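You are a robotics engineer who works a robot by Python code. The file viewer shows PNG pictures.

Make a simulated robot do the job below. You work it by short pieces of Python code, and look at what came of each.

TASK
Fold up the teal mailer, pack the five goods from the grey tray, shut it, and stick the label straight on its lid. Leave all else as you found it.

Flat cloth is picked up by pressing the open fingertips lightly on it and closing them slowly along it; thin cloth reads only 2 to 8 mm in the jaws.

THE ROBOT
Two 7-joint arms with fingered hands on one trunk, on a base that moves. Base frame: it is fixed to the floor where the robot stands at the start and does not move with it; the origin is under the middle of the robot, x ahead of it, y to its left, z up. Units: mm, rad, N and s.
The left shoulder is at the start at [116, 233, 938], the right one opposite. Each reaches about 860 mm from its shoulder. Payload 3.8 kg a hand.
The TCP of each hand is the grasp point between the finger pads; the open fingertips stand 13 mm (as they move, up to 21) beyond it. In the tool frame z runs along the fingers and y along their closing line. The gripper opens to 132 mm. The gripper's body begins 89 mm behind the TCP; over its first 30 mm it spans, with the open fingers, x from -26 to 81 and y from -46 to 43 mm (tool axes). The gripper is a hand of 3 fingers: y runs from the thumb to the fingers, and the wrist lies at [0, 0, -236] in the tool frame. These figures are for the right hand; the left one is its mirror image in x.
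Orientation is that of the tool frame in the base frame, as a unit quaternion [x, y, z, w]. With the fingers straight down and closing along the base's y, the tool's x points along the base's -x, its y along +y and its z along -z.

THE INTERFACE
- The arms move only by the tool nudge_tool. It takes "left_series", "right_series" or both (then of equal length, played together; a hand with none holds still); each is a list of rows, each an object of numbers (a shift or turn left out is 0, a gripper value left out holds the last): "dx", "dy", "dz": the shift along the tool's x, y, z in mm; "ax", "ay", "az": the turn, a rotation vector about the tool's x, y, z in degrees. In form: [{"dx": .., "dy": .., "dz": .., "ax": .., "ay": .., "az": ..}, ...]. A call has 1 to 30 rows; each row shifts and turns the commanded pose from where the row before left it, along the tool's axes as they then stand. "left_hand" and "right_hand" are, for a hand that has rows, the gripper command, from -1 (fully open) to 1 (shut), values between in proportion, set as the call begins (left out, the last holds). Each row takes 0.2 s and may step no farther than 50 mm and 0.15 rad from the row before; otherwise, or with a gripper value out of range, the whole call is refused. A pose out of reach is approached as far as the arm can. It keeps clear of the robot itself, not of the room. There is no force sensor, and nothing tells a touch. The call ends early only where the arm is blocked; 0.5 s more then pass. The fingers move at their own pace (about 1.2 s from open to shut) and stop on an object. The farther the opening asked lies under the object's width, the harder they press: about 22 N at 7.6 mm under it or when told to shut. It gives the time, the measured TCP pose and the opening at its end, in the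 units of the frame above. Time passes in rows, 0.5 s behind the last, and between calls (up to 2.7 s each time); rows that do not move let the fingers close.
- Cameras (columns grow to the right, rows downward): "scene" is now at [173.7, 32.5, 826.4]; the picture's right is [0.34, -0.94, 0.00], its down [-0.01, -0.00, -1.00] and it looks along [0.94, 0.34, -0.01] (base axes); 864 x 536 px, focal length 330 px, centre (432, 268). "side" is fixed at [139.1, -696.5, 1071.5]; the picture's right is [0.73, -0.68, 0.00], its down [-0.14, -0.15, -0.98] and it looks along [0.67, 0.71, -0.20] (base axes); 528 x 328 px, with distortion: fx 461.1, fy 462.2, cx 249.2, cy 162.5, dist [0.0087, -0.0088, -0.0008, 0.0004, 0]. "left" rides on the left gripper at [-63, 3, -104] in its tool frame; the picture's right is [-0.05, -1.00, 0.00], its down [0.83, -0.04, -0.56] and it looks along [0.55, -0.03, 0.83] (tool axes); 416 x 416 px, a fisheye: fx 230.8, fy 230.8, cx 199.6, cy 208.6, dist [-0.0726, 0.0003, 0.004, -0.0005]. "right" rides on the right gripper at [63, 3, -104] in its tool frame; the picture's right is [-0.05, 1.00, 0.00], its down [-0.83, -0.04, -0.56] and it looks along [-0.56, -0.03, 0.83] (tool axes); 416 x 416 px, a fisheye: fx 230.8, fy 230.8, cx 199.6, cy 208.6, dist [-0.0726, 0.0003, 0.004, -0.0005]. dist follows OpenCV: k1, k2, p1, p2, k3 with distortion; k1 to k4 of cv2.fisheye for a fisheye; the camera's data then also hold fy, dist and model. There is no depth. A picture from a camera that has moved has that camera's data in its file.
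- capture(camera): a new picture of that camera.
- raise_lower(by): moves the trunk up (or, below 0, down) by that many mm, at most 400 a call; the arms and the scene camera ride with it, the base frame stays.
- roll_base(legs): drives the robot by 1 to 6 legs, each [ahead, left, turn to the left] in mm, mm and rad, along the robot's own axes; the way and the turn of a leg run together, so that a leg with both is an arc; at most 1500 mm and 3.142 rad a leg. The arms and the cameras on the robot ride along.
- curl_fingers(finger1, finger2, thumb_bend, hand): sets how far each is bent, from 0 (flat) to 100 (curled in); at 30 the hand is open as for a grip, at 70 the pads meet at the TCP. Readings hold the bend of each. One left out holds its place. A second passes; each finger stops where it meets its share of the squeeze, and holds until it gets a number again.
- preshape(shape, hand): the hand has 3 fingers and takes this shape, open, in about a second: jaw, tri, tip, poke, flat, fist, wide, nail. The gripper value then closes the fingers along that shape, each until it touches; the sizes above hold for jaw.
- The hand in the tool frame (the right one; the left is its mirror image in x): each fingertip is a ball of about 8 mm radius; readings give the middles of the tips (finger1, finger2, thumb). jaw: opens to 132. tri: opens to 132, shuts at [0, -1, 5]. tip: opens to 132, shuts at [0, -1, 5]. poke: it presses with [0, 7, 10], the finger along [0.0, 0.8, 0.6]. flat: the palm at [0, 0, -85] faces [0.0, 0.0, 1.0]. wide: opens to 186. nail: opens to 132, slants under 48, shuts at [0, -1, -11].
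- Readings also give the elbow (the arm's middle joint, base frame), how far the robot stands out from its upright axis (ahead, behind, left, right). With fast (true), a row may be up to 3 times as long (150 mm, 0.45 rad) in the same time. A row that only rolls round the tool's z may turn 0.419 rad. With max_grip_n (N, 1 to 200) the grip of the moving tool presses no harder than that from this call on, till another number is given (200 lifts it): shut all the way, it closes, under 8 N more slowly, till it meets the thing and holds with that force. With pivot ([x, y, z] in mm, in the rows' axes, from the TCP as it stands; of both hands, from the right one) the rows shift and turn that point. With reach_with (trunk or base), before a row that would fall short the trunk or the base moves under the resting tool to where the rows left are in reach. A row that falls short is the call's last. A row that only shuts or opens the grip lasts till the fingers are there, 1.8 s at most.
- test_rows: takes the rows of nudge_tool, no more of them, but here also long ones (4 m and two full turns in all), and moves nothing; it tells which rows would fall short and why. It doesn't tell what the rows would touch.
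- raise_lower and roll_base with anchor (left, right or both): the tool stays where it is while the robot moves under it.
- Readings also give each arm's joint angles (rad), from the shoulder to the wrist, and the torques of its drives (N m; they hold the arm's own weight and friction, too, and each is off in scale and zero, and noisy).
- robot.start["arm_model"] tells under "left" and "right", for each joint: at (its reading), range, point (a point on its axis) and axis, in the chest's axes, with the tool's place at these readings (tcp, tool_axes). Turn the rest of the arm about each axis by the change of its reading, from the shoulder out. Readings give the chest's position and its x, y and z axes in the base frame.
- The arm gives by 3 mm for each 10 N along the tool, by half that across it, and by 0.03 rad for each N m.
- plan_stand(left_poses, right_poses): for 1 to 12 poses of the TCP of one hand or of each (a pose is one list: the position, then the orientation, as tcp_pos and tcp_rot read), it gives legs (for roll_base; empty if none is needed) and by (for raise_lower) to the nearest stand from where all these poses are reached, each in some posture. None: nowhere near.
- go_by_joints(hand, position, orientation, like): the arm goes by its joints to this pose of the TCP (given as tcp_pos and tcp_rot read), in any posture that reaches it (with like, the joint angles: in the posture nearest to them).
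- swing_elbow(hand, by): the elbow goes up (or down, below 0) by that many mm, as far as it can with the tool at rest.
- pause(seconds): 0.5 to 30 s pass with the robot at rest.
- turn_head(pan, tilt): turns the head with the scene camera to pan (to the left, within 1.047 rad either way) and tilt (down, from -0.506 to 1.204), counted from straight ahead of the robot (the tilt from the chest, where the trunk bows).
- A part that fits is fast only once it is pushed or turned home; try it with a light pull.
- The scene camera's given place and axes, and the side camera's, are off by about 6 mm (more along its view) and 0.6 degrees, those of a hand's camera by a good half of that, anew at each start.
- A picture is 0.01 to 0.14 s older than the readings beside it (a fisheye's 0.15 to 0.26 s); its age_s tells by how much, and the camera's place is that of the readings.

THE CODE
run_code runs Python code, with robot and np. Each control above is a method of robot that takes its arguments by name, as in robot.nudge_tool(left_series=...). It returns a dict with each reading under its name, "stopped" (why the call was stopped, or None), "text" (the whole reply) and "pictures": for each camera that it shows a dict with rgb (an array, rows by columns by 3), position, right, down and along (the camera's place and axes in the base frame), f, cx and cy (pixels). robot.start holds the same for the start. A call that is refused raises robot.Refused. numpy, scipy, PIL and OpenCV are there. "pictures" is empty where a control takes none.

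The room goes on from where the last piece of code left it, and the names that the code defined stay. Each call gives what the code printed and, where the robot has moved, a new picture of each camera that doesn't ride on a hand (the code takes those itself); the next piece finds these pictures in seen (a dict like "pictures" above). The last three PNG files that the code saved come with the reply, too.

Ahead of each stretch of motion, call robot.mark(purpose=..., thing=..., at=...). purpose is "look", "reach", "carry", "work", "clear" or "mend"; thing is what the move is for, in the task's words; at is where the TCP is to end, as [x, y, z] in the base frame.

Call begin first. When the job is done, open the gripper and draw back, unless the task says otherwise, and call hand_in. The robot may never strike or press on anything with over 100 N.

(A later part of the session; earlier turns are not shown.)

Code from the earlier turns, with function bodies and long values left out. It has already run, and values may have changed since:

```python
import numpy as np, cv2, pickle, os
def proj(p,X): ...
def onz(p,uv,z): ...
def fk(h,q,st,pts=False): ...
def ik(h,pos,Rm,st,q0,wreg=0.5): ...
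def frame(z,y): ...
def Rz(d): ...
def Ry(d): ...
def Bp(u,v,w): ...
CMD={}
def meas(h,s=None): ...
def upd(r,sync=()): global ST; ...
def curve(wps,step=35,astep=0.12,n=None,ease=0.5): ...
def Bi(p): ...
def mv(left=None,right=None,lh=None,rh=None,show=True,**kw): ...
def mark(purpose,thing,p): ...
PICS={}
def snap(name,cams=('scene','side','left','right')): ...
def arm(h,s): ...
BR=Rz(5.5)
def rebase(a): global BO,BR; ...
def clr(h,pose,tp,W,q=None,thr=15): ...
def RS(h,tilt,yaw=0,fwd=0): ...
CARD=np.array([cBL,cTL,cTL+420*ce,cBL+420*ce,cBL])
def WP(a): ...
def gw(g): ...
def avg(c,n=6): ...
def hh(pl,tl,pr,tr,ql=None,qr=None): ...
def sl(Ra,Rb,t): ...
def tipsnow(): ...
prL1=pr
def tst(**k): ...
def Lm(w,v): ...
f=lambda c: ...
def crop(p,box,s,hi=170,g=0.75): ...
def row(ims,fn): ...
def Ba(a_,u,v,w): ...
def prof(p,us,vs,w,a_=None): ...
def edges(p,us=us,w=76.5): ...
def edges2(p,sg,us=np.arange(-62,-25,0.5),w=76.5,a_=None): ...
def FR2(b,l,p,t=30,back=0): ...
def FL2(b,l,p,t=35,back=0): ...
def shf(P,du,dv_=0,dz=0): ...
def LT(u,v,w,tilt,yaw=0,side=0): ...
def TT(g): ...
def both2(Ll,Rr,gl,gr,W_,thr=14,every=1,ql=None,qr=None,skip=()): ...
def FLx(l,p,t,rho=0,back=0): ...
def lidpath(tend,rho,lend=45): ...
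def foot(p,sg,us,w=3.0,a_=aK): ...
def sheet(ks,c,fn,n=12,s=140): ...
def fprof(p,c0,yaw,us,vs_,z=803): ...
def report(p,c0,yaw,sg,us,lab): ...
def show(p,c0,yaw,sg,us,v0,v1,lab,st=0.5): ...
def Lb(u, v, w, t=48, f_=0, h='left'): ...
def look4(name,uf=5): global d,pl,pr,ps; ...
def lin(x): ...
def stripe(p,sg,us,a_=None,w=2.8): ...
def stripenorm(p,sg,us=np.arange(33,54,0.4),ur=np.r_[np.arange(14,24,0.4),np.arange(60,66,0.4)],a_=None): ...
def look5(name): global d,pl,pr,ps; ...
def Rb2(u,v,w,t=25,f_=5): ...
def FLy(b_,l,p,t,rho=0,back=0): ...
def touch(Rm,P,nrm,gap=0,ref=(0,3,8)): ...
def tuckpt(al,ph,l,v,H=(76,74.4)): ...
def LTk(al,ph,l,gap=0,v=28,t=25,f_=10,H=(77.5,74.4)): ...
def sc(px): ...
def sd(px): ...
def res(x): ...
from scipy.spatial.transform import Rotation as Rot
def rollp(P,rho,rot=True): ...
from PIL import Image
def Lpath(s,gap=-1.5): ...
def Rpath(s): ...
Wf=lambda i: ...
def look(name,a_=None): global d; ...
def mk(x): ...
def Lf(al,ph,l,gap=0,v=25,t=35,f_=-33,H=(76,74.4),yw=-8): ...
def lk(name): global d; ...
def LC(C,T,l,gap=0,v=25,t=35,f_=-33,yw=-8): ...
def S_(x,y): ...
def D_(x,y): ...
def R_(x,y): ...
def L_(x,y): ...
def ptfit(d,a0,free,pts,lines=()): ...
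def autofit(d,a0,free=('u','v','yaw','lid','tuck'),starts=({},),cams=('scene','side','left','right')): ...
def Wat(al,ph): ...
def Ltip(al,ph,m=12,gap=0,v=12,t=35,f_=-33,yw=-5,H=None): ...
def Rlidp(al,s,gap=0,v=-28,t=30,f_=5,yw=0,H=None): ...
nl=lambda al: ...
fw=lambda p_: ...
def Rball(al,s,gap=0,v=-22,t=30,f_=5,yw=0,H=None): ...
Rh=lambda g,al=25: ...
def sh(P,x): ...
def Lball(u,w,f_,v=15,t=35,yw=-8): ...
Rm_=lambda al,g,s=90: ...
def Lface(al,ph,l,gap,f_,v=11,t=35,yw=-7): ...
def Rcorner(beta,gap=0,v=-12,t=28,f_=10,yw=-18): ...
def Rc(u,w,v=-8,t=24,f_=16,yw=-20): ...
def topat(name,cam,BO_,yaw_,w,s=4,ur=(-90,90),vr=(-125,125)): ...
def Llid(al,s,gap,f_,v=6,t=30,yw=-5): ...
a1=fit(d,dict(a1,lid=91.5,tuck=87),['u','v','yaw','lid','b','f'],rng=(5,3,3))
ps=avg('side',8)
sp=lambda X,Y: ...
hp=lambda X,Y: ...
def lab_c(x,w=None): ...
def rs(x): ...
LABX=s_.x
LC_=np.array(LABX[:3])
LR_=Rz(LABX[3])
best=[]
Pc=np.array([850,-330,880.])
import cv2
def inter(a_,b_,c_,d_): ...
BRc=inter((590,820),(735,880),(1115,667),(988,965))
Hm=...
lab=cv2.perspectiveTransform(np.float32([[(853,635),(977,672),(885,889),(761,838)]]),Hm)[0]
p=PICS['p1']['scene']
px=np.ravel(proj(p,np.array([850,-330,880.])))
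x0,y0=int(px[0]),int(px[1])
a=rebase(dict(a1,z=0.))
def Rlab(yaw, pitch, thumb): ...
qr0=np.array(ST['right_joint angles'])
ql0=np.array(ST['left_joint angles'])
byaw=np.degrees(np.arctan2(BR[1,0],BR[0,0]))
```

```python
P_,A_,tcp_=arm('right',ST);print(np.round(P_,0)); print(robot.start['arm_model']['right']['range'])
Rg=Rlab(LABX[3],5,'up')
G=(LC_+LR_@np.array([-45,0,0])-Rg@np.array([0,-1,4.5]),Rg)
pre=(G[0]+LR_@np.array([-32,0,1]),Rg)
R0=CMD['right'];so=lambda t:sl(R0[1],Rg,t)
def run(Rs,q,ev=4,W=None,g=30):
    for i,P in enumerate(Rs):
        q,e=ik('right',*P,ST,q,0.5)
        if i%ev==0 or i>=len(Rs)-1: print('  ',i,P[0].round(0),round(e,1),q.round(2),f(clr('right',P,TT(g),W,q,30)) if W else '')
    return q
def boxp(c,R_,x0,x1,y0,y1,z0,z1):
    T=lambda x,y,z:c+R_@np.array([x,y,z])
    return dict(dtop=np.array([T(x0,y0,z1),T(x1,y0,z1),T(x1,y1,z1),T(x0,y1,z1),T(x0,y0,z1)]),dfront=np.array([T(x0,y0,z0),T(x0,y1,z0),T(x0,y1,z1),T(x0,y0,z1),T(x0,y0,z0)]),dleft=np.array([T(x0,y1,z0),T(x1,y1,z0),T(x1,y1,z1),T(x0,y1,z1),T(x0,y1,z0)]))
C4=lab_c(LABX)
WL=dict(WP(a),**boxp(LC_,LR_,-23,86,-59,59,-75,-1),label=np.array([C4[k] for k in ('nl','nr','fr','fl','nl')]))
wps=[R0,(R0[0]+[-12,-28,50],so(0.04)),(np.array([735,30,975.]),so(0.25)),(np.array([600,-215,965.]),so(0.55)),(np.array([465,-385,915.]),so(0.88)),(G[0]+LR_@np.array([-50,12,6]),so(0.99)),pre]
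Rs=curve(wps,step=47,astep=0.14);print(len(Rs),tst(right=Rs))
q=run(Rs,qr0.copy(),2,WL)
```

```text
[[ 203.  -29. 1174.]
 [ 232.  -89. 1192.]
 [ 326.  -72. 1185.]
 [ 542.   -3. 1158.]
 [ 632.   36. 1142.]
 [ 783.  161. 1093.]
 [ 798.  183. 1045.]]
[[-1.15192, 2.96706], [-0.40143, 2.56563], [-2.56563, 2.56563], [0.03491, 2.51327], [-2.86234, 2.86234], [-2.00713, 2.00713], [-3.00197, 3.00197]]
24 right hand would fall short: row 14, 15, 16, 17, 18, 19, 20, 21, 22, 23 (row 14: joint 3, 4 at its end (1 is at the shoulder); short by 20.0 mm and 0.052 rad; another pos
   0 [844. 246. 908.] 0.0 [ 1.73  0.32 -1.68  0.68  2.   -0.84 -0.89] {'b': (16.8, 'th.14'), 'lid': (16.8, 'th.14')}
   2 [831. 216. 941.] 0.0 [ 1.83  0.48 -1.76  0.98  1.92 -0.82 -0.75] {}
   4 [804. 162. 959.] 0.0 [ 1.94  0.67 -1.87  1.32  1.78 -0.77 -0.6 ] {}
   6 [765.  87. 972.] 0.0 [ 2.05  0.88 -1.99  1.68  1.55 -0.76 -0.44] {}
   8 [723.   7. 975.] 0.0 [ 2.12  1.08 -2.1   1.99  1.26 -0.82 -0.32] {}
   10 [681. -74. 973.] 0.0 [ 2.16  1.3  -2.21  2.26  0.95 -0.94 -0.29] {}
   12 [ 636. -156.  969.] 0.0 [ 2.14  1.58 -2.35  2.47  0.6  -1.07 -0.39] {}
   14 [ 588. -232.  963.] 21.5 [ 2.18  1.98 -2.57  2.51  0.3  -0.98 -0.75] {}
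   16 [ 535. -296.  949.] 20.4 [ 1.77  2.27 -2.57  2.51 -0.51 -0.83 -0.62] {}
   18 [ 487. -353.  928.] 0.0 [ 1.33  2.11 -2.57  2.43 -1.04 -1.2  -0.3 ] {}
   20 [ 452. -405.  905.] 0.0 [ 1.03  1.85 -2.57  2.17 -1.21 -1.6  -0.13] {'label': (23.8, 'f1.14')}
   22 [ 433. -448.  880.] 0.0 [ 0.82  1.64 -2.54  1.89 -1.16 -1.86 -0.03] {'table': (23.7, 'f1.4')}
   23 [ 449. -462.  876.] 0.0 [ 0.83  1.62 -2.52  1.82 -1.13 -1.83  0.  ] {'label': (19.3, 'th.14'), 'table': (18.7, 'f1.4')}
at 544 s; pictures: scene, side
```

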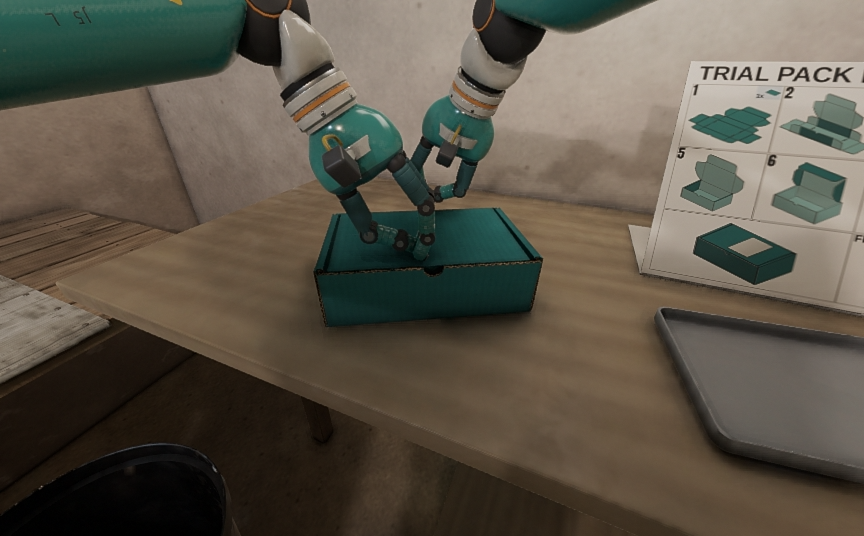

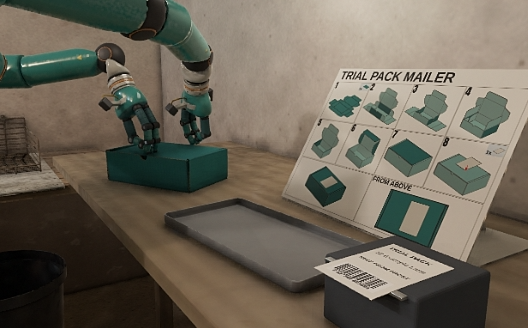

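```python
wps=[R0,(R0[0]+[-12,-28,48],so(0.05)),(np.array([750,25,945.]),so(0.38)),(np.array([635,-190,920.]),so(0.72)),(np.array([485,-372,895.]),so(0.94)),(G[0]+LR_@np.array([-48,14,4]),so(0.995)),pre]
Rs=curve(wps,step=47,astep=0.14);print(len(Rs),tst(right=Rs))
q=run(Rs,qr0.copy(),2,WL)
Rp_=Rlab(byaw,23,'up');PL=(Bp(-46,-20,125),Rp_)
Rs2=curve([G,(G[0]+[-12,6,25],sl(Rg,Rp_,.05)),(np.array([520,-350,925.]),sl(Rg,Rp_,.15)),(np.array([650,-110,930.]),sl(Rg,Rp_,.45)),(np.array([700,100,940.]),sl(Rg,Rp_,.85)),PL],step=47,astep=.14)
print(len(Rs2));q=run(Rs2,q,2,WL,0)
```

```text
24 every row is in reach
   0 [844. 246. 908.] 0.0 [ 1.73  0.32 -1.69  0.69  1.99 -0.84 -0.88] {'b': (17.2, 'th.14'), 'lid': (17.2, 'th.14')}
   2 [831. 216. 936.] 0.0 [ 1.83  0.47 -1.78  0.98  1.9  -0.81 -0.74] {}
   4 [809. 162. 941.] 0.0 [ 1.95  0.61 -1.93  1.31  1.7  -0.76 -0.57] {}
   6 [778.  88. 944.] 0.0 [ 2.06  0.76 -2.08  1.65  1.38 -0.77 -0.35] {}
   8 [743.   9. 945.] 0.0 [ 2.11  0.9  -2.19  1.96  1.   -0.9  -0.18] {}
   10 [703. -71. 937.] 0.0 [ 2.1   1.04 -2.34  2.23  0.62 -1.12 -0.09] {}
   12 [ 659. -152.  925.] 0.0 [ 2.01  1.15 -2.55  2.41  0.19 -1.37 -0.07] {}
   14 [ 609. -225.  916.] 0.0 [ 1.72  1.44 -2.57  2.48 -0.29 -1.54 -0.3 ] {}
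   16 [ 554. -290.  907.] 0.0 [ 1.43  1.66 -2.57  2.43 -0.74 -1.54 -0.38] {}
   18 [ 503. -349.  899.] 0.0 [ 1.17  1.73 -2.57  2.28 -1.04 -1.62 -0.3 ] {}
   20 [ 459. -403.  889.] 0.0 [ 0.97  1.69 -2.57  2.08 -1.16 -1.77 -0.16] {'label': (18.9, 'f1.14')}
   22 [ 436. -446.  879.] 0.0 [ 0.84  1.62 -2.56  1.89 -1.15 -1.88 -0.04] {'table': (21.8, 'f1.4')}
   23 [ 449. -462.  876.] 0.0 [ 0.85  1.61 -2.55  1.82 -1.13 -1.84  0.01] {'label': (19.3, 'th.14'), 'table': (18.7, 'f1.4')}
20
   0 [ 469. -465.  896.] 0.0 [ 0.95  1.72 -2.55  1.86 -1.2  -1.7  -0.01] {'dtop': (26.3, 'f1.14'), 'dfront': (26.3, 'f1.14'), 'label': (-0.1, 'f1.13')}
   2 [ 481. -428.  915.] 0.0 [ 1.04  1.84 -2.53  2.01 -1.28 -1.59 -0.14] {'label': (13.9, 'f1.9')}
   4 [ 519. -352.  925.] 0.0 [ 1.14  1.84 -2.47  2.23 -1.21 -1.5  -0.39] {}
   6 [ 561. -278.  927.] 0.0 [ 1.23  1.74 -2.41  2.36 -1.05 -1.48 -0.6 ] {}
   8 [ 609. -199.  928.] 0.0 [ 1.33  1.54 -2.3   2.42 -0.81 -1.51 -0.77] {}
   10 [ 648. -115.  930.] 0.0 [ 1.41  1.31 -2.17  2.41 -0.56 -1.56 -0.88] {}
   12 [675. -28. 934.] 0.0 [ 1.49  1.11 -2.05  2.36 -0.33 -1.55 -0.96] {}
   14 [693.  55. 939.] 0.0 [ 1.56  0.93 -1.95  2.27 -0.13 -1.5  -1.02] {}
   16 [703. 127. 939.] 0.0 [ 1.61  0.77 -1.87  2.15  0.   -1.45 -1.06] {}
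   18 [708. 184. 929.] 0.0 [ 1.62  0.63 -1.83  2.02  0.07 -1.4  -1.09] {'f': (26.7, 'f2.7')}
   19 [709. 206. 925.] 0.0 [ 1.62  0.57 -1.81  1.96  0.1  -1.38 -1.1 ] {'f': (21.1, 'f2.6'), 'lid': (29.8, 'f2.6'), 'tuck': (29.8, 'f2.6')}
at 547 s; pictures: scene, side
```

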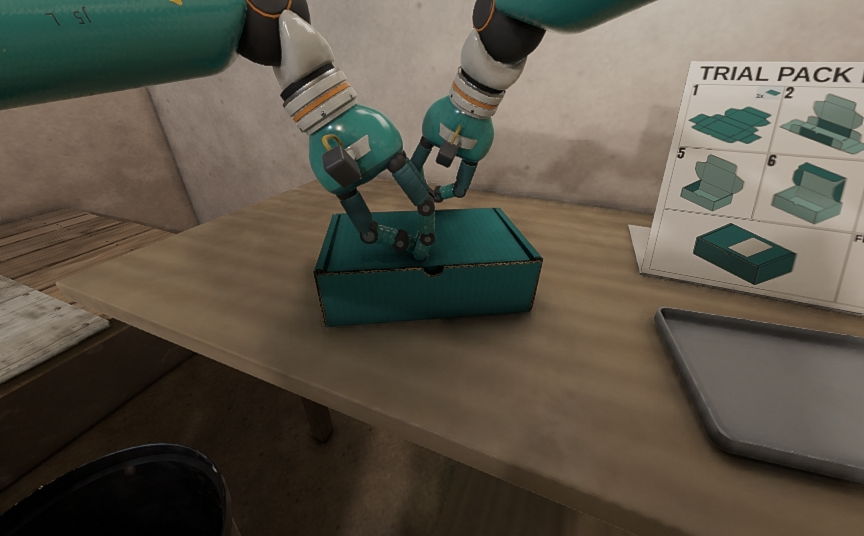

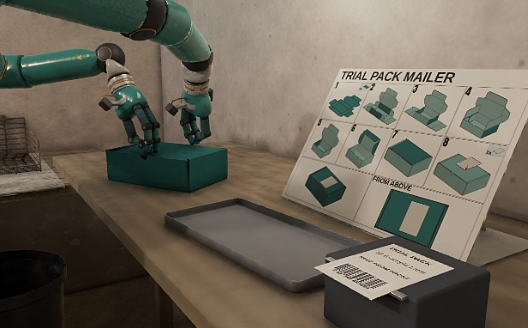

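```python
def Lnear(u,v,w,t=25,f_=20,yw=0):
    Rm=RS('left',t,yw,f_);return (Bp(u,v,w)-Rm@np.array([-12,1.5,3.8]),Rm)
PLc=(Bp(-43,-20,109),Rp_)
qR=q.copy();qR,e=ik('right',*PLc,ST,qR,0.5)
for t,f_,yw in [(25,10,0),(25,20,0),(25,28,0),(30,20,10),(25,15,20),(25,22,20),(30,15,30),(20,25,10)]:
    P=Lnear(49,-20,87,t,f_,yw);ql=ql0.copy()
    for Pi in curve([CMD['left'],P],n=5): ql,e=ik('left',*Pi,ST,ql,0.5)
    print(t,f_,yw,round(e,1),ql.round(2),hh(P,TT(0),PLc,TT(0),ql,qR), Bi(P[0]+P[1]@np.array([-63,3,-104])).round(0), Bi(P[0]+P[1]@np.array([0,-44,-41])).round(0))
print(f(clr('right',PLc,TT(0),WL,qR,30)))
```

```text
25 10 0 0.0 [ 1.32  0.51 -0.88  1.05 -1.86  1.21  2.42] (35.3, 55, 34) [-18.  24. 175.] [ 57.  40. 110.]
25 20 0 0.0 [ 1.25  0.57 -0.9   1.27 -2.05  1.12  2.56] (24.7, 55, 37) [-33.  24. 162.] [ 53.  40. 111.]
25 28 0 0.0 [ 1.2   0.6  -0.92  1.4  -2.23  1.07  2.65] (19.0, 55, 37) [-42.  24. 150.] [ 50.  40. 112.]
30 20 10 0.0 [ 1.19  0.59 -0.88  1.36 -2.16  1.08  2.77] (15.5, 55, 37) [-39.  18. 158.] [ 44.  42. 106.]
25 15 20 0.0 [ 1.27  0.54 -0.92  1.29 -2.18  1.22  3.  ] (1.7, 55, 34) [-36.  -4. 169.] [ 34.  39. 111.]
25 22 20 0.0 [ 1.19  0.49 -0.82  1.38 -2.41  1.29  3.  ] (-9.2, 55, 36) [-45.  -7. 159.] [ 31.  38. 111.]
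30 15 30 0.0 [ 1.05  0.35 -0.54  1.38 -2.57  1.39  3.  ] (-6.9, 55, 34) [-41. -11. 165.] [ 25.  37. 106.]
20 25 10 0.0 [ 1.28  0.54 -0.98  1.36 -2.29  1.23  2.91] (-4.2, 55, 36) [-45.  -1. 158.] [ 39.  37. 116.]
{'f': (5.1, 'f2.7'), 'lid': (13.5, 'f2.7'), 'tuck': (13.5, 'f2.7')}
at 547 s; pictures: none, as the robot has not moved
```

```python
wps=[R0,(R0[0]+[-12,-28,48],so(0.05)),(np.array([750,25,945.]),so(0.38)),(np.array([632,-185,920.]),so(0.72)),(np.array([478,-352,892.]),so(0.94)),(G[0]+LR_@np.array([-58,22,1]),so(0.995)),(G[0]+LR_@np.array([-34,0,0.5]),Rg)]
Rs=curve(wps,step=47,astep=0.14)
LH=Lnear(42,22,122,28,8,-8);L0=CMD['left']
Ls=[sh(L0,[-1,2,10]),sh(L0,[-2,6,22]),sh(L0,[-2,12,30])];Ls+=curve([Ls[-1],LH],n=7);Ls+=[LH]*(len(Rs)-len(Ls))
t_=tst(left=Ls,right=Rs);print(len(Rs),t_)
ql,qr=ql0.copy(),qr0.copy();o=[]
for A_,B_ in zip(Ls,Rs):
    ql,e=ik('left',*A_,ST,ql,0.5);qr,e2=ik('right',*B_,ST,qr,0.5)
    o.append((hh(A_,TT(0),B_,TT(30),ql,qr)[0],f(clr('right',B_,TT(30),WL,qr,30))))
for x in o: print(x)
```

```text
24 every row is in reach
(27.8, {'b': (17.4, 'th.14'), 'lid': (17.4, 'th.14')})
(36.3, {})
(42.2, {})
(48.5, {})
(34.9, {})
(56.0, {})
(87.5, {})
(131.0, {})
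(180.1, {})
(231.6, {})
(280.4, {})
(330.8, {})
(381.5, {})
(429.4, {})
(474.4, {})
(519.4, {})
(563.4, {})
(602.9, {})
(640.6, {})
(677.2, {})
(712.5, {'table': (25.3, 'f1.4')})
(740.9, {'table': (20.1, 'f1.4')})
(755.3, {'table': (18.5, 'f1.4')})
(755.3, {'label': (20.1, 'th.14'), 'table': (18.2, 'f1.4')})
at 549 s; pictures: scene, side
```

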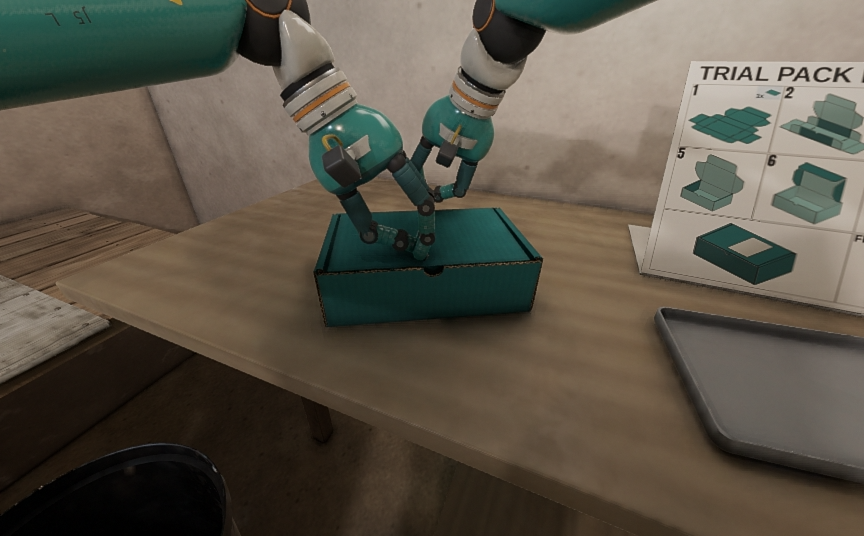

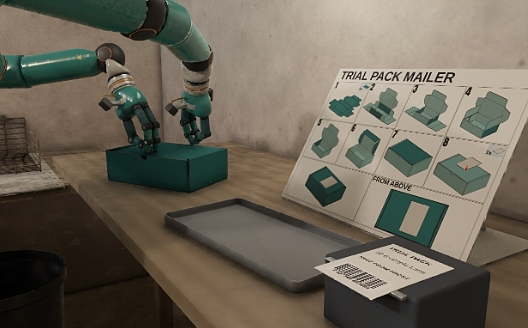

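```python
mark('reach','label',Rs[-1][0])
r=mv(left=Ls,right=Rs,rh=gw(30))
d=snap('n1')
print(ST['right_elbow'] if 'right_elbow' in ST else [k for k in ST if 'elbow' in k])
def lov(p,C,box=None,s=3,g=0.85,extra=()):
    im=np.clip(p['rgb'],0,255).astype(np.uint8);h,w=im.shape[:2];box=box or (0,0,w,h)
    im=np.array(Image.fromarray(im[box[1]:box[3],box[0]:box[2]]).resize((int((box[2]-box[0])*s),int((box[3]-box[1])*s)),Image.LANCZOS))
    im=np.clip(255*(im/230)**g,0,255).astype(np.uint8).copy()
    for poly,col in [(C,(255,0,255))]+list(extra):
        if poly is None: continue
        for A_,B_ in zip(poly,list(poly[1:])+[poly[0]]):
            for t in np.linspace(0,1,25):
                x,y=np.ravel(proj(p,np.array(A_)*(1-t)+np.array(B_)*t))
                if np.isfinite(x) and np.isfinite(y): cv2.circle(im,(int((x+0.5-box[0])*s),int((y+0.5-box[1])*s)),1,col,-1)
    return im
CL=[C4[k] for k in ('nl','nr','fr','fl')]
Image.fromarray(np.hstack([lov(d['right'],CL,None,2.2),lov(d['left'],None,None,2.2)])).save('hd.png')
Image.fromarray(lov(d['side'],CL,(180,150,528,328),4.5)).save('sd.png')
Image.fromarray(lov(d['scene'],None,(280,150,600,360),4.5,0.7)).save('sc.png')
```

```text
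t 554.0 stopped: None chest [169.5, 142.5, 1176.6]
left box [ 53.3  25.1 126.7] err [-0.5  1.7  0.4] fkerr [-0.6  2.4  1.1] rot [ 0.1 -0.1  0.1] F [0.4 0.5 0.4] gap 0.0 wide [72.0, 72.0, 70.0]
   tips [[41.2, 23.0, 122.1], [65.2, 19.5, 125.0], [53.7, 24.5, 126.1]] tool [[-12.2, 2.0, 4.3], [12.2, 1.9, 4.9], [0.4, 0.2, 0.8]] q [1.292, 0.63, -0.778, 1.134, -1.712, 1.321, 2.229]
right box [-497.9 -575.4   76. ] err [0.9 0.9 1. ] fkerr [0.7 1.2 0.8] rot [ 0.2 -0.1 -0.1] F [-1.   0.8 -3.1] gap 29.6 wide [61.0, 61.0, 61.0]
   tips [[-501.8, -587.6, 52.7], [-489.9, -566.3, 52.2], [-492.4, -578.3, 99.4]] tool [[12.6, 23.0, 4.5], [-11.8, 23.5, 4.6], [-0.2, -23.9, 4.2]] q [0.433, 1.709, -2.014, 1.845, -1.229, -1.709, -0.054]
[272.5, -414.9, 1189.6]
at 554 s; pictures: scene, side, hd.png, sd.png, sc.png
```

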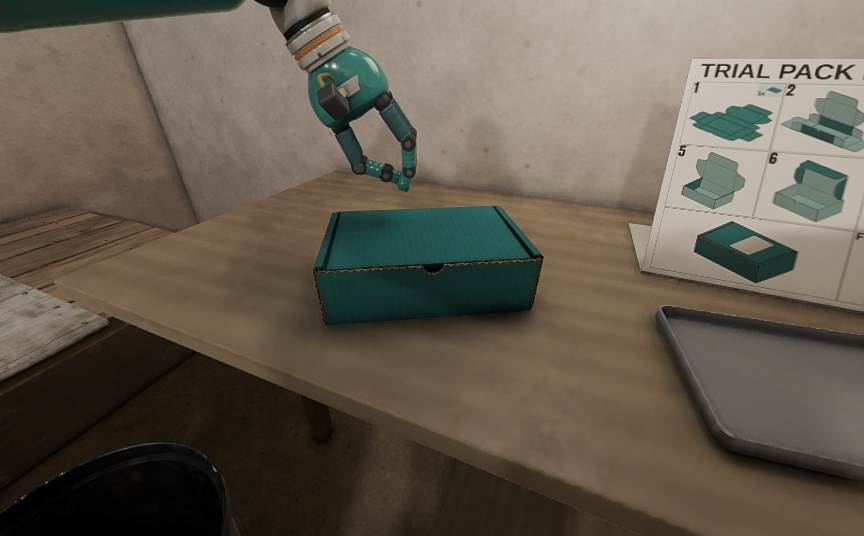

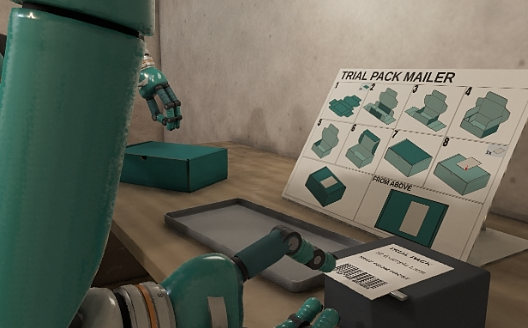

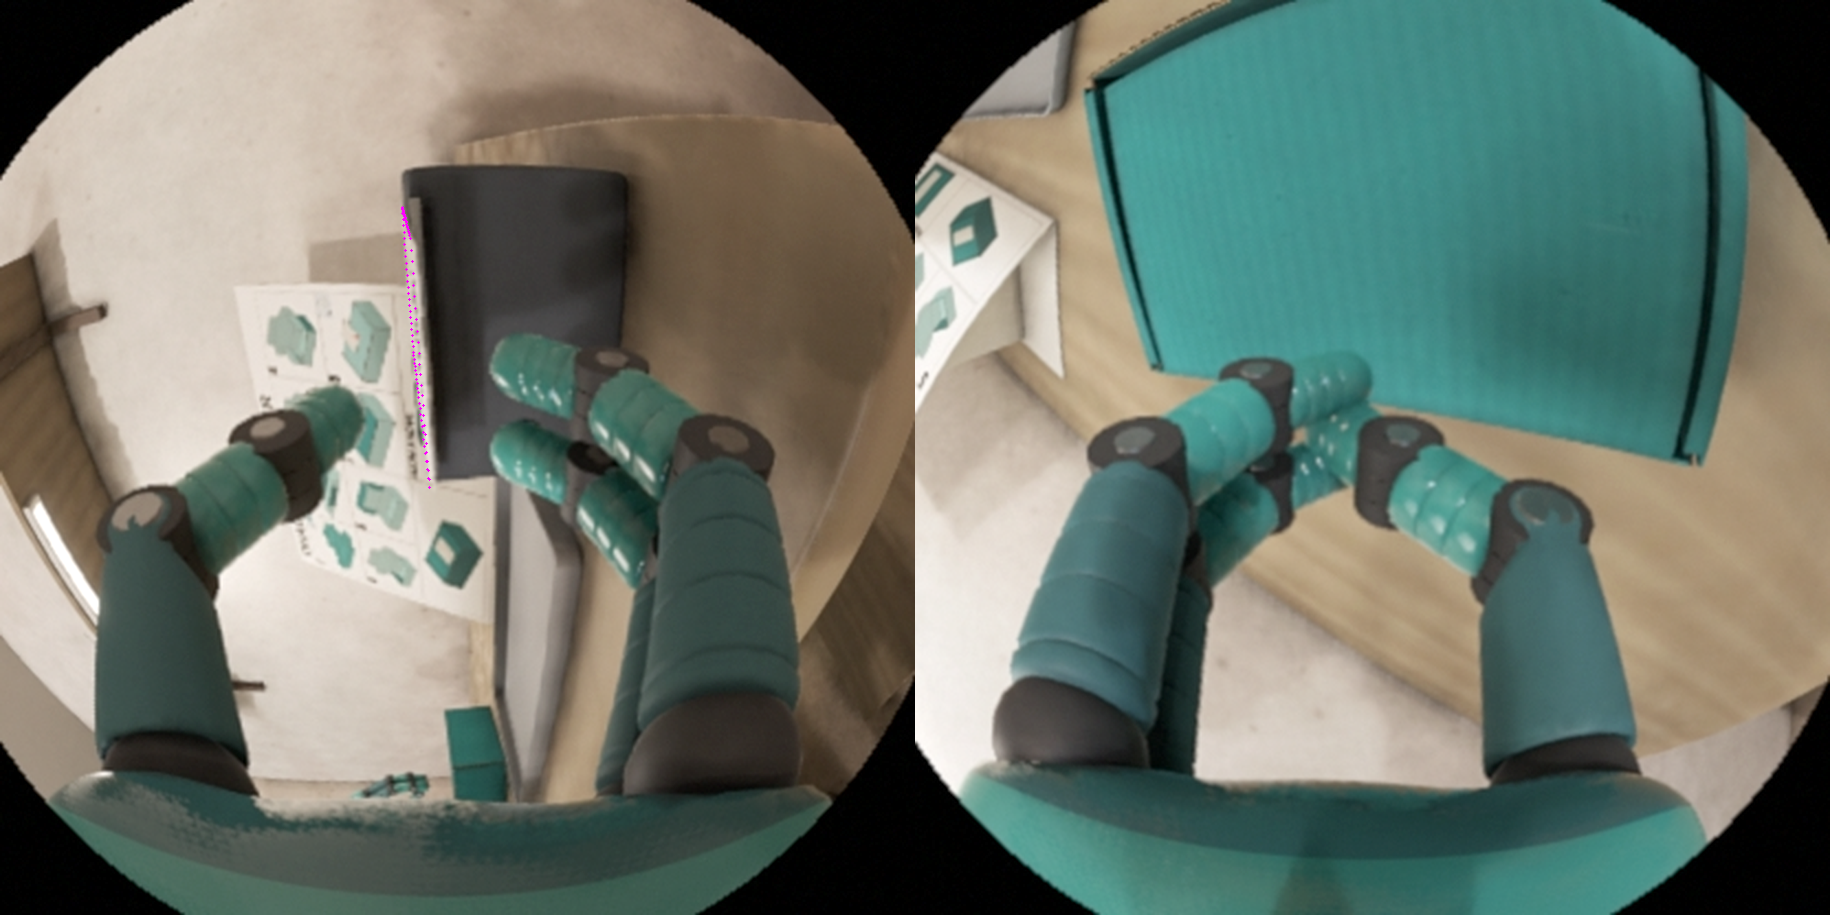

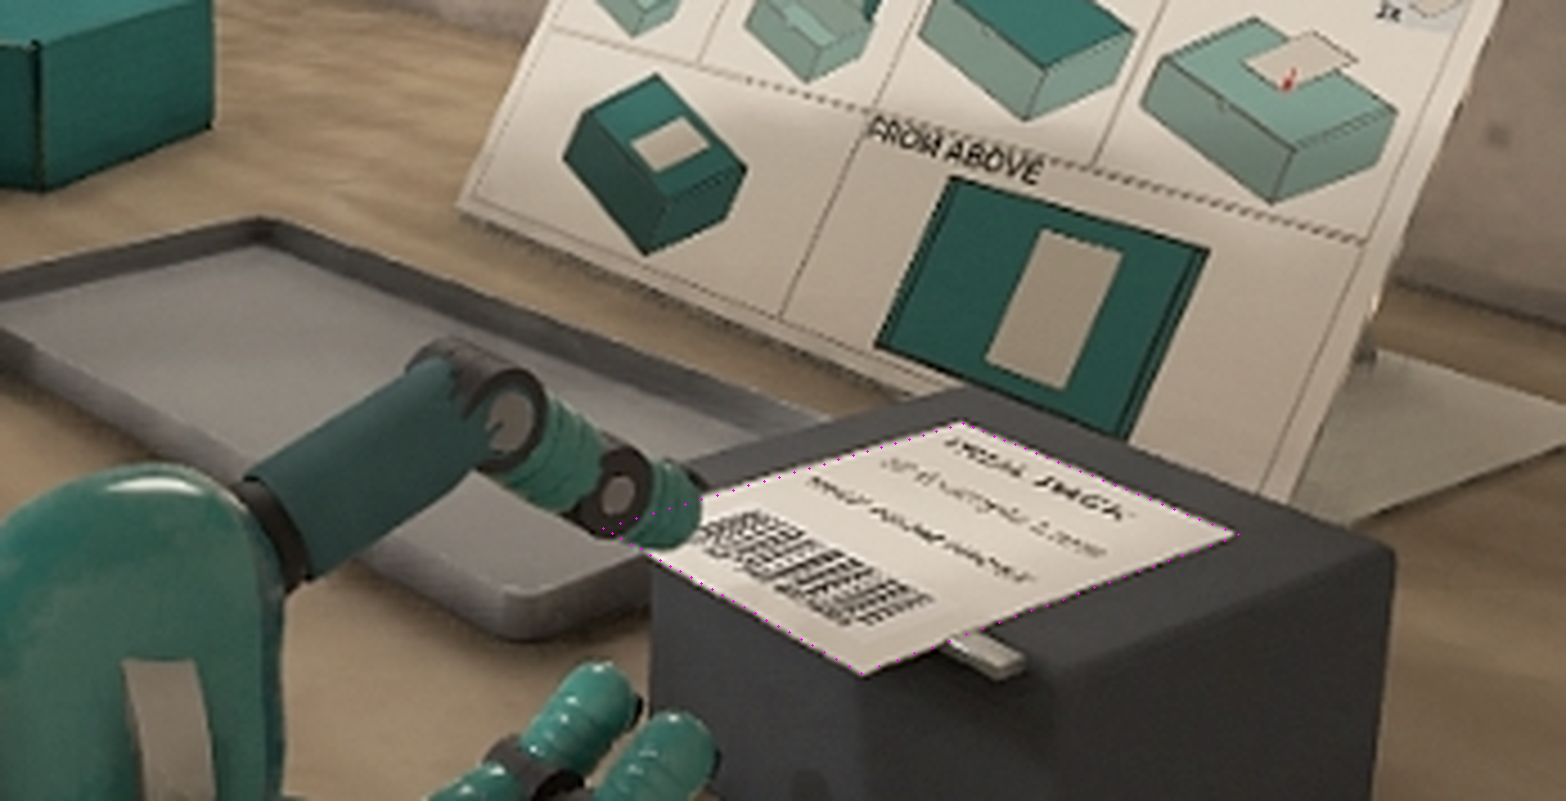

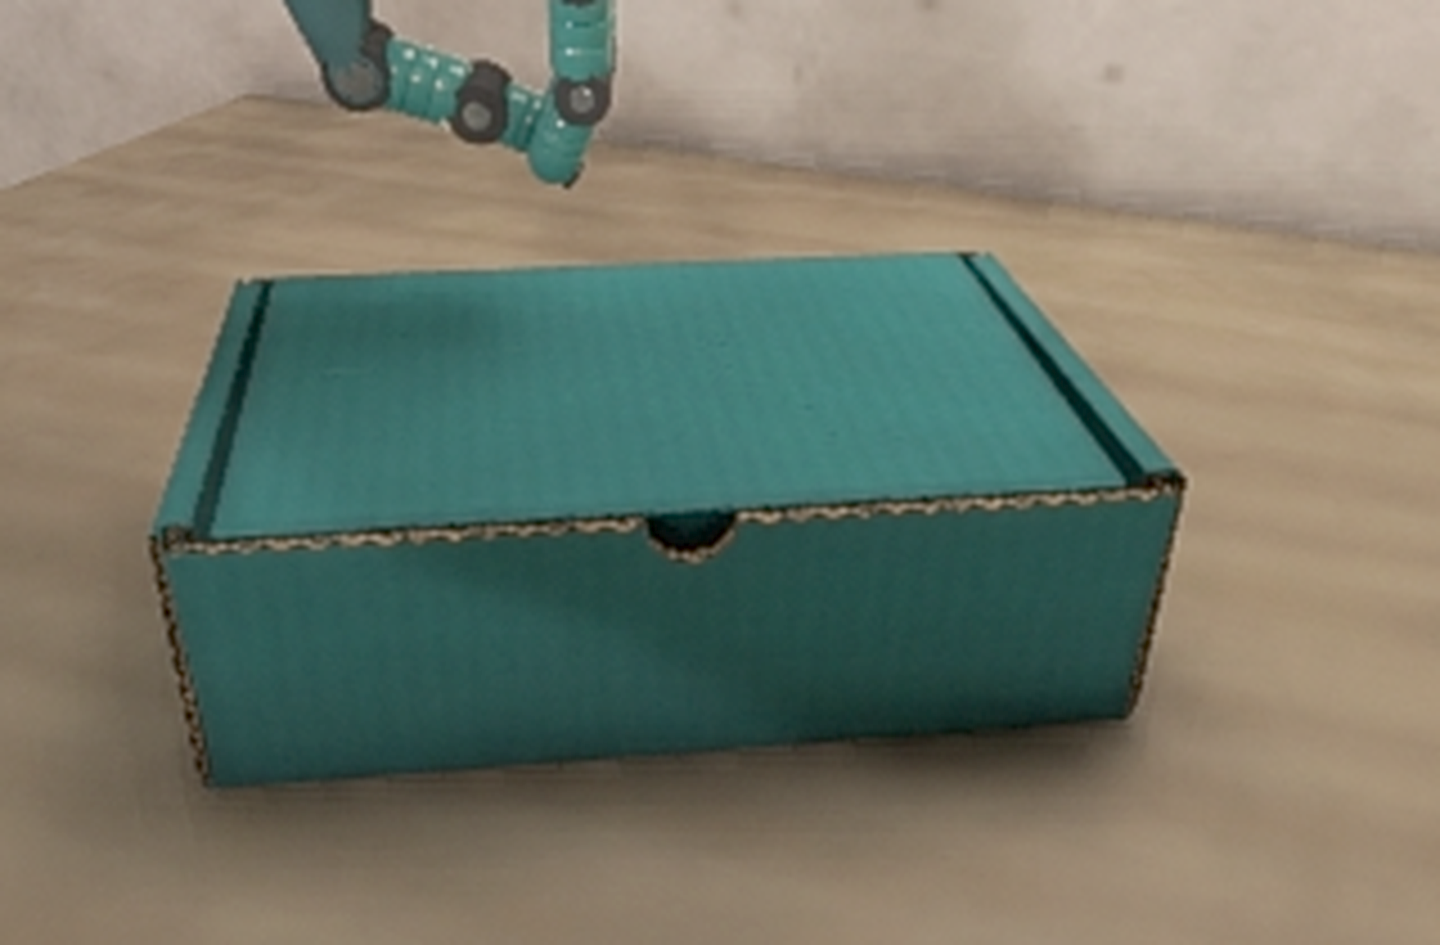

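```python
tp=[np.array(x) for x in tipsnow('right')] if False else None
Pm,Rm=meas('right')
tips_=[Pm+Rm@np.array(x) for x in ([12,23.2,4.6],[-12,23.2,4.6],[0,-23.9,4.2])]
im=lov(d['side'],CL,(270,235,420,328),10)
for T_ in tips_:
    x,y=np.ravel(proj(d['side'],T_));dist=(T_-np.array(d['side']['position']))@np.array(d['side']['along'])
    cv2.circle(im,(int((x+.5-270)*10),int((y+.5-235)*10)),int(7.5*461/dist*10),(255,255,0),1)
Image.fromarray(im).save('sd.png')
pr=avg('right',4)
bar=[LC_+LR_@np.array(x) for x in ([-33,50,-1],[-33,-50,-1],[-33,-50,-4],[-33,50,-4])]
fr_=[LC_+LR_@np.array(x) for x in ([-23,59,-1],[-23,-59,-1],[-23,-59,-75],[-23,59,-75])]
Image.fromarray(np.rot90(lov(pr,CL,(150,65,300,235),8,0.8,[(fr_,(255,255,0))]),-1)).save('hd.png')
print([(LR_.T@(t_-LC_)).round(1) for t_ in tips_], (LR_.T@(np.array(pr['position'])-LC_)).round(1))
```

```text
[array([-80.7, -10.8, -22.7]), array([-80.6,  13.2, -22.6]), array([-77. ,   1.1,  24.3])] [-185.4  -55.7    3.1]
at 557 s; pictures: sd.png, hd.png
```

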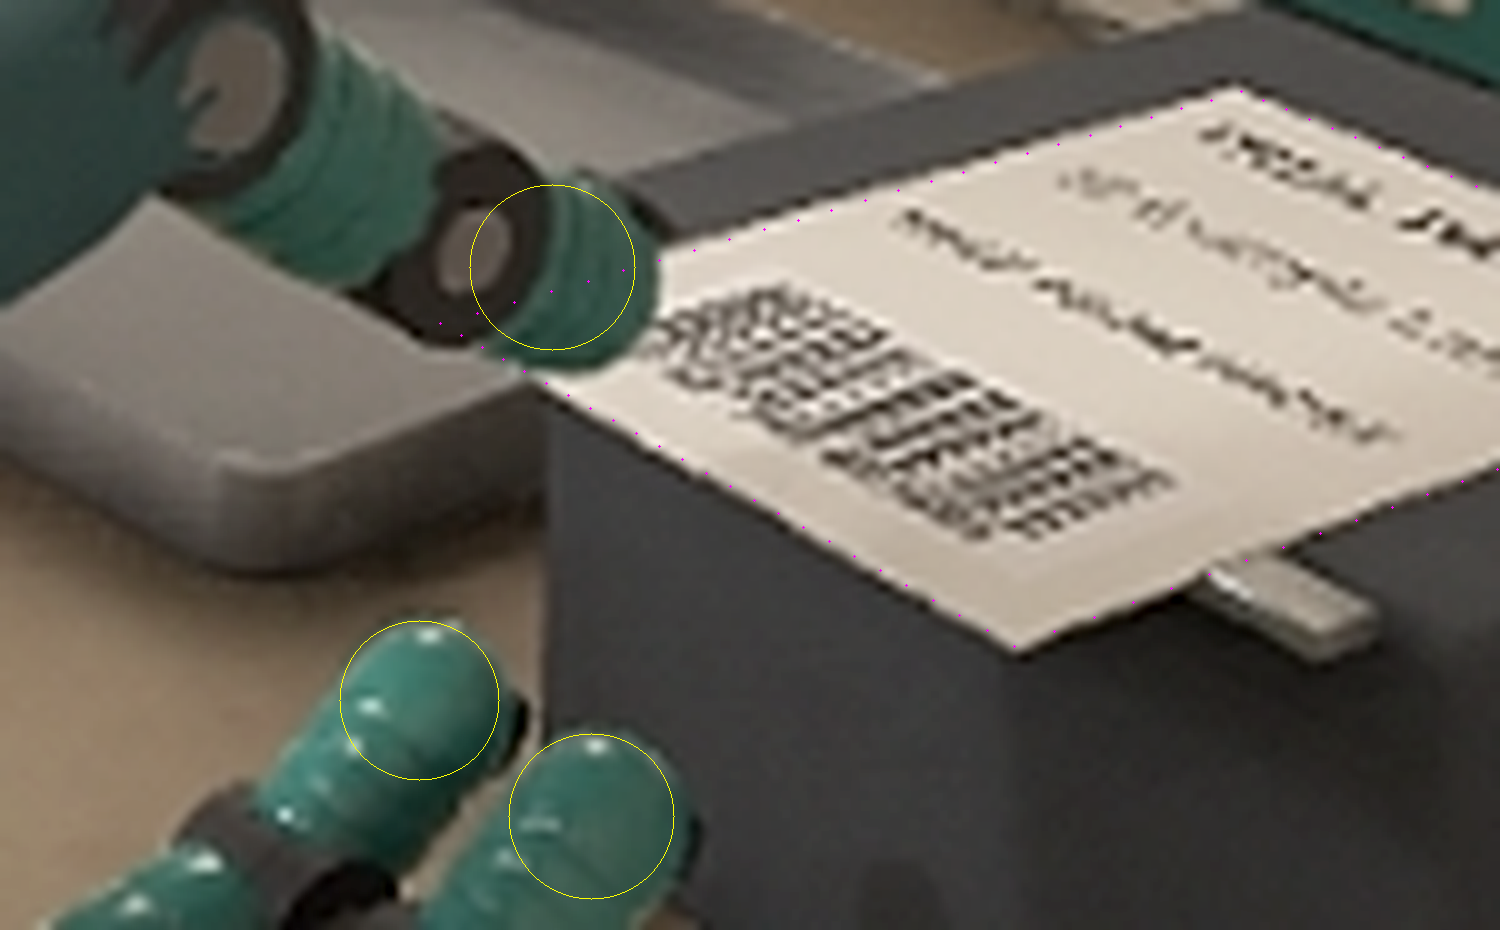

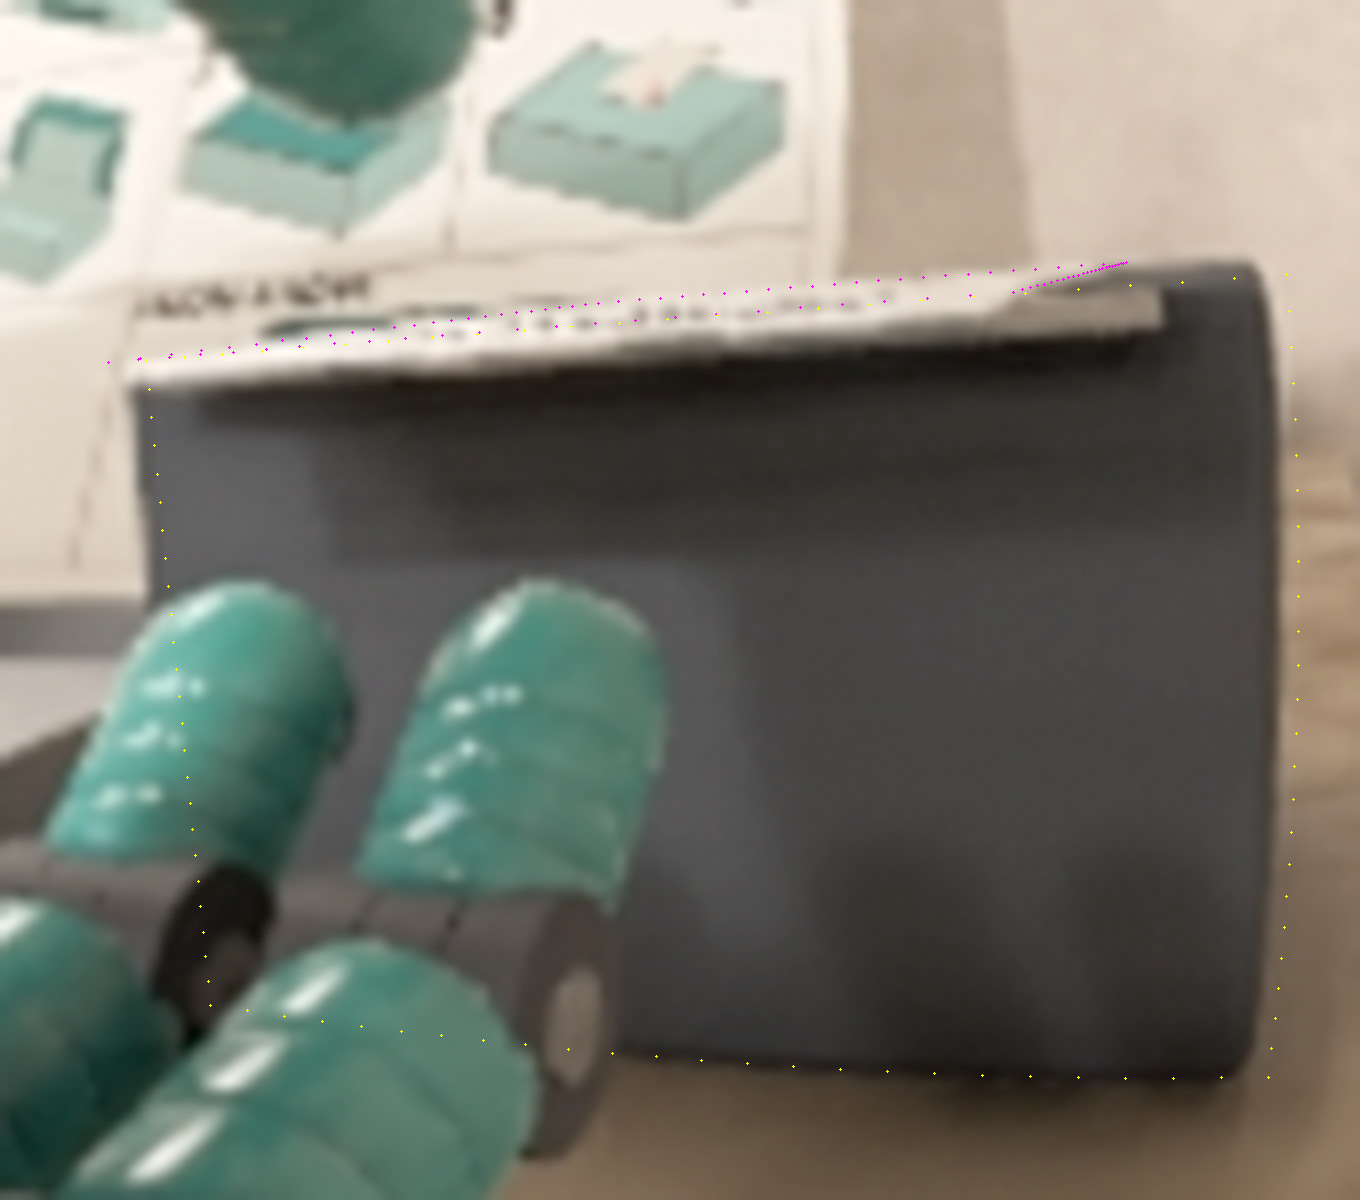

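```python
G=(LC_+LR_@np.array([-45,-1,-2.3])-Rg@np.array([0,-1,4.5]),Rg)
Rs=curve([CMD['right'],G],n=3)
mark('reach','label',G[0])
r=mv(right=Rs,show=False)
r=mv(right=[G],rh=1,max_grip_n=12)
d=snap('n2')
Image.fromarray(lov(d['side'],CL,(270,215,480,328),7)).save('sd.png')
Image.fromarray(np.rot90(lov(d['right'],CL,(110,30,330,270),5,0.8),-1)).save('hd.png')
```

```text
t 559.8 stopped: None chest [169.4, 142.5, 1176.6]
left box [ 53.1  25.1 126.5] err [-0.8  1.6  0.2] fkerr [-1.4  1.4  0.9] rot [ 0.1 -0.1  0.1] F [ 0.4 -0.1 -0.6] gap 0.0 wide [72.0, 72.0, 70.0]
   tips [[41.3, 23.4, 122.1], [64.1, 19.7, 125.5], [53.3, 23.3, 126.6]] tool [[-11.9, 1.6, 4.0], [11.4, 2.2, 4.1], [0.5, 1.6, 0.8]] q [1.292, 0.628, -0.778, 1.134, -1.712, 1.321, 2.229]
right box [-467.9 -591.5   72.6] err [1.5 2.1 0.4] fkerr [-0.5  2.  -0.4] rot [ 0.  -0.1 -0.2] F [-0.6  0.1 -3. ] gap 0.0 wide [71.0, 71.0, 68.0]
   tips [[-469.2, -604.2, 68.0], [-458.0, -583.6, 65.9], [-463.5, -593.4, 84.1]] tool [[11.7, 4.1, 5.5], [-11.7, 6.3, 5.4], [-0.5, -11.9, 3.8]] q [0.478, 1.709, -1.972, 1.808, -1.197, -1.616, -0.047]
at 560 s; pictures: scene, side, sd.png, hd.png
```

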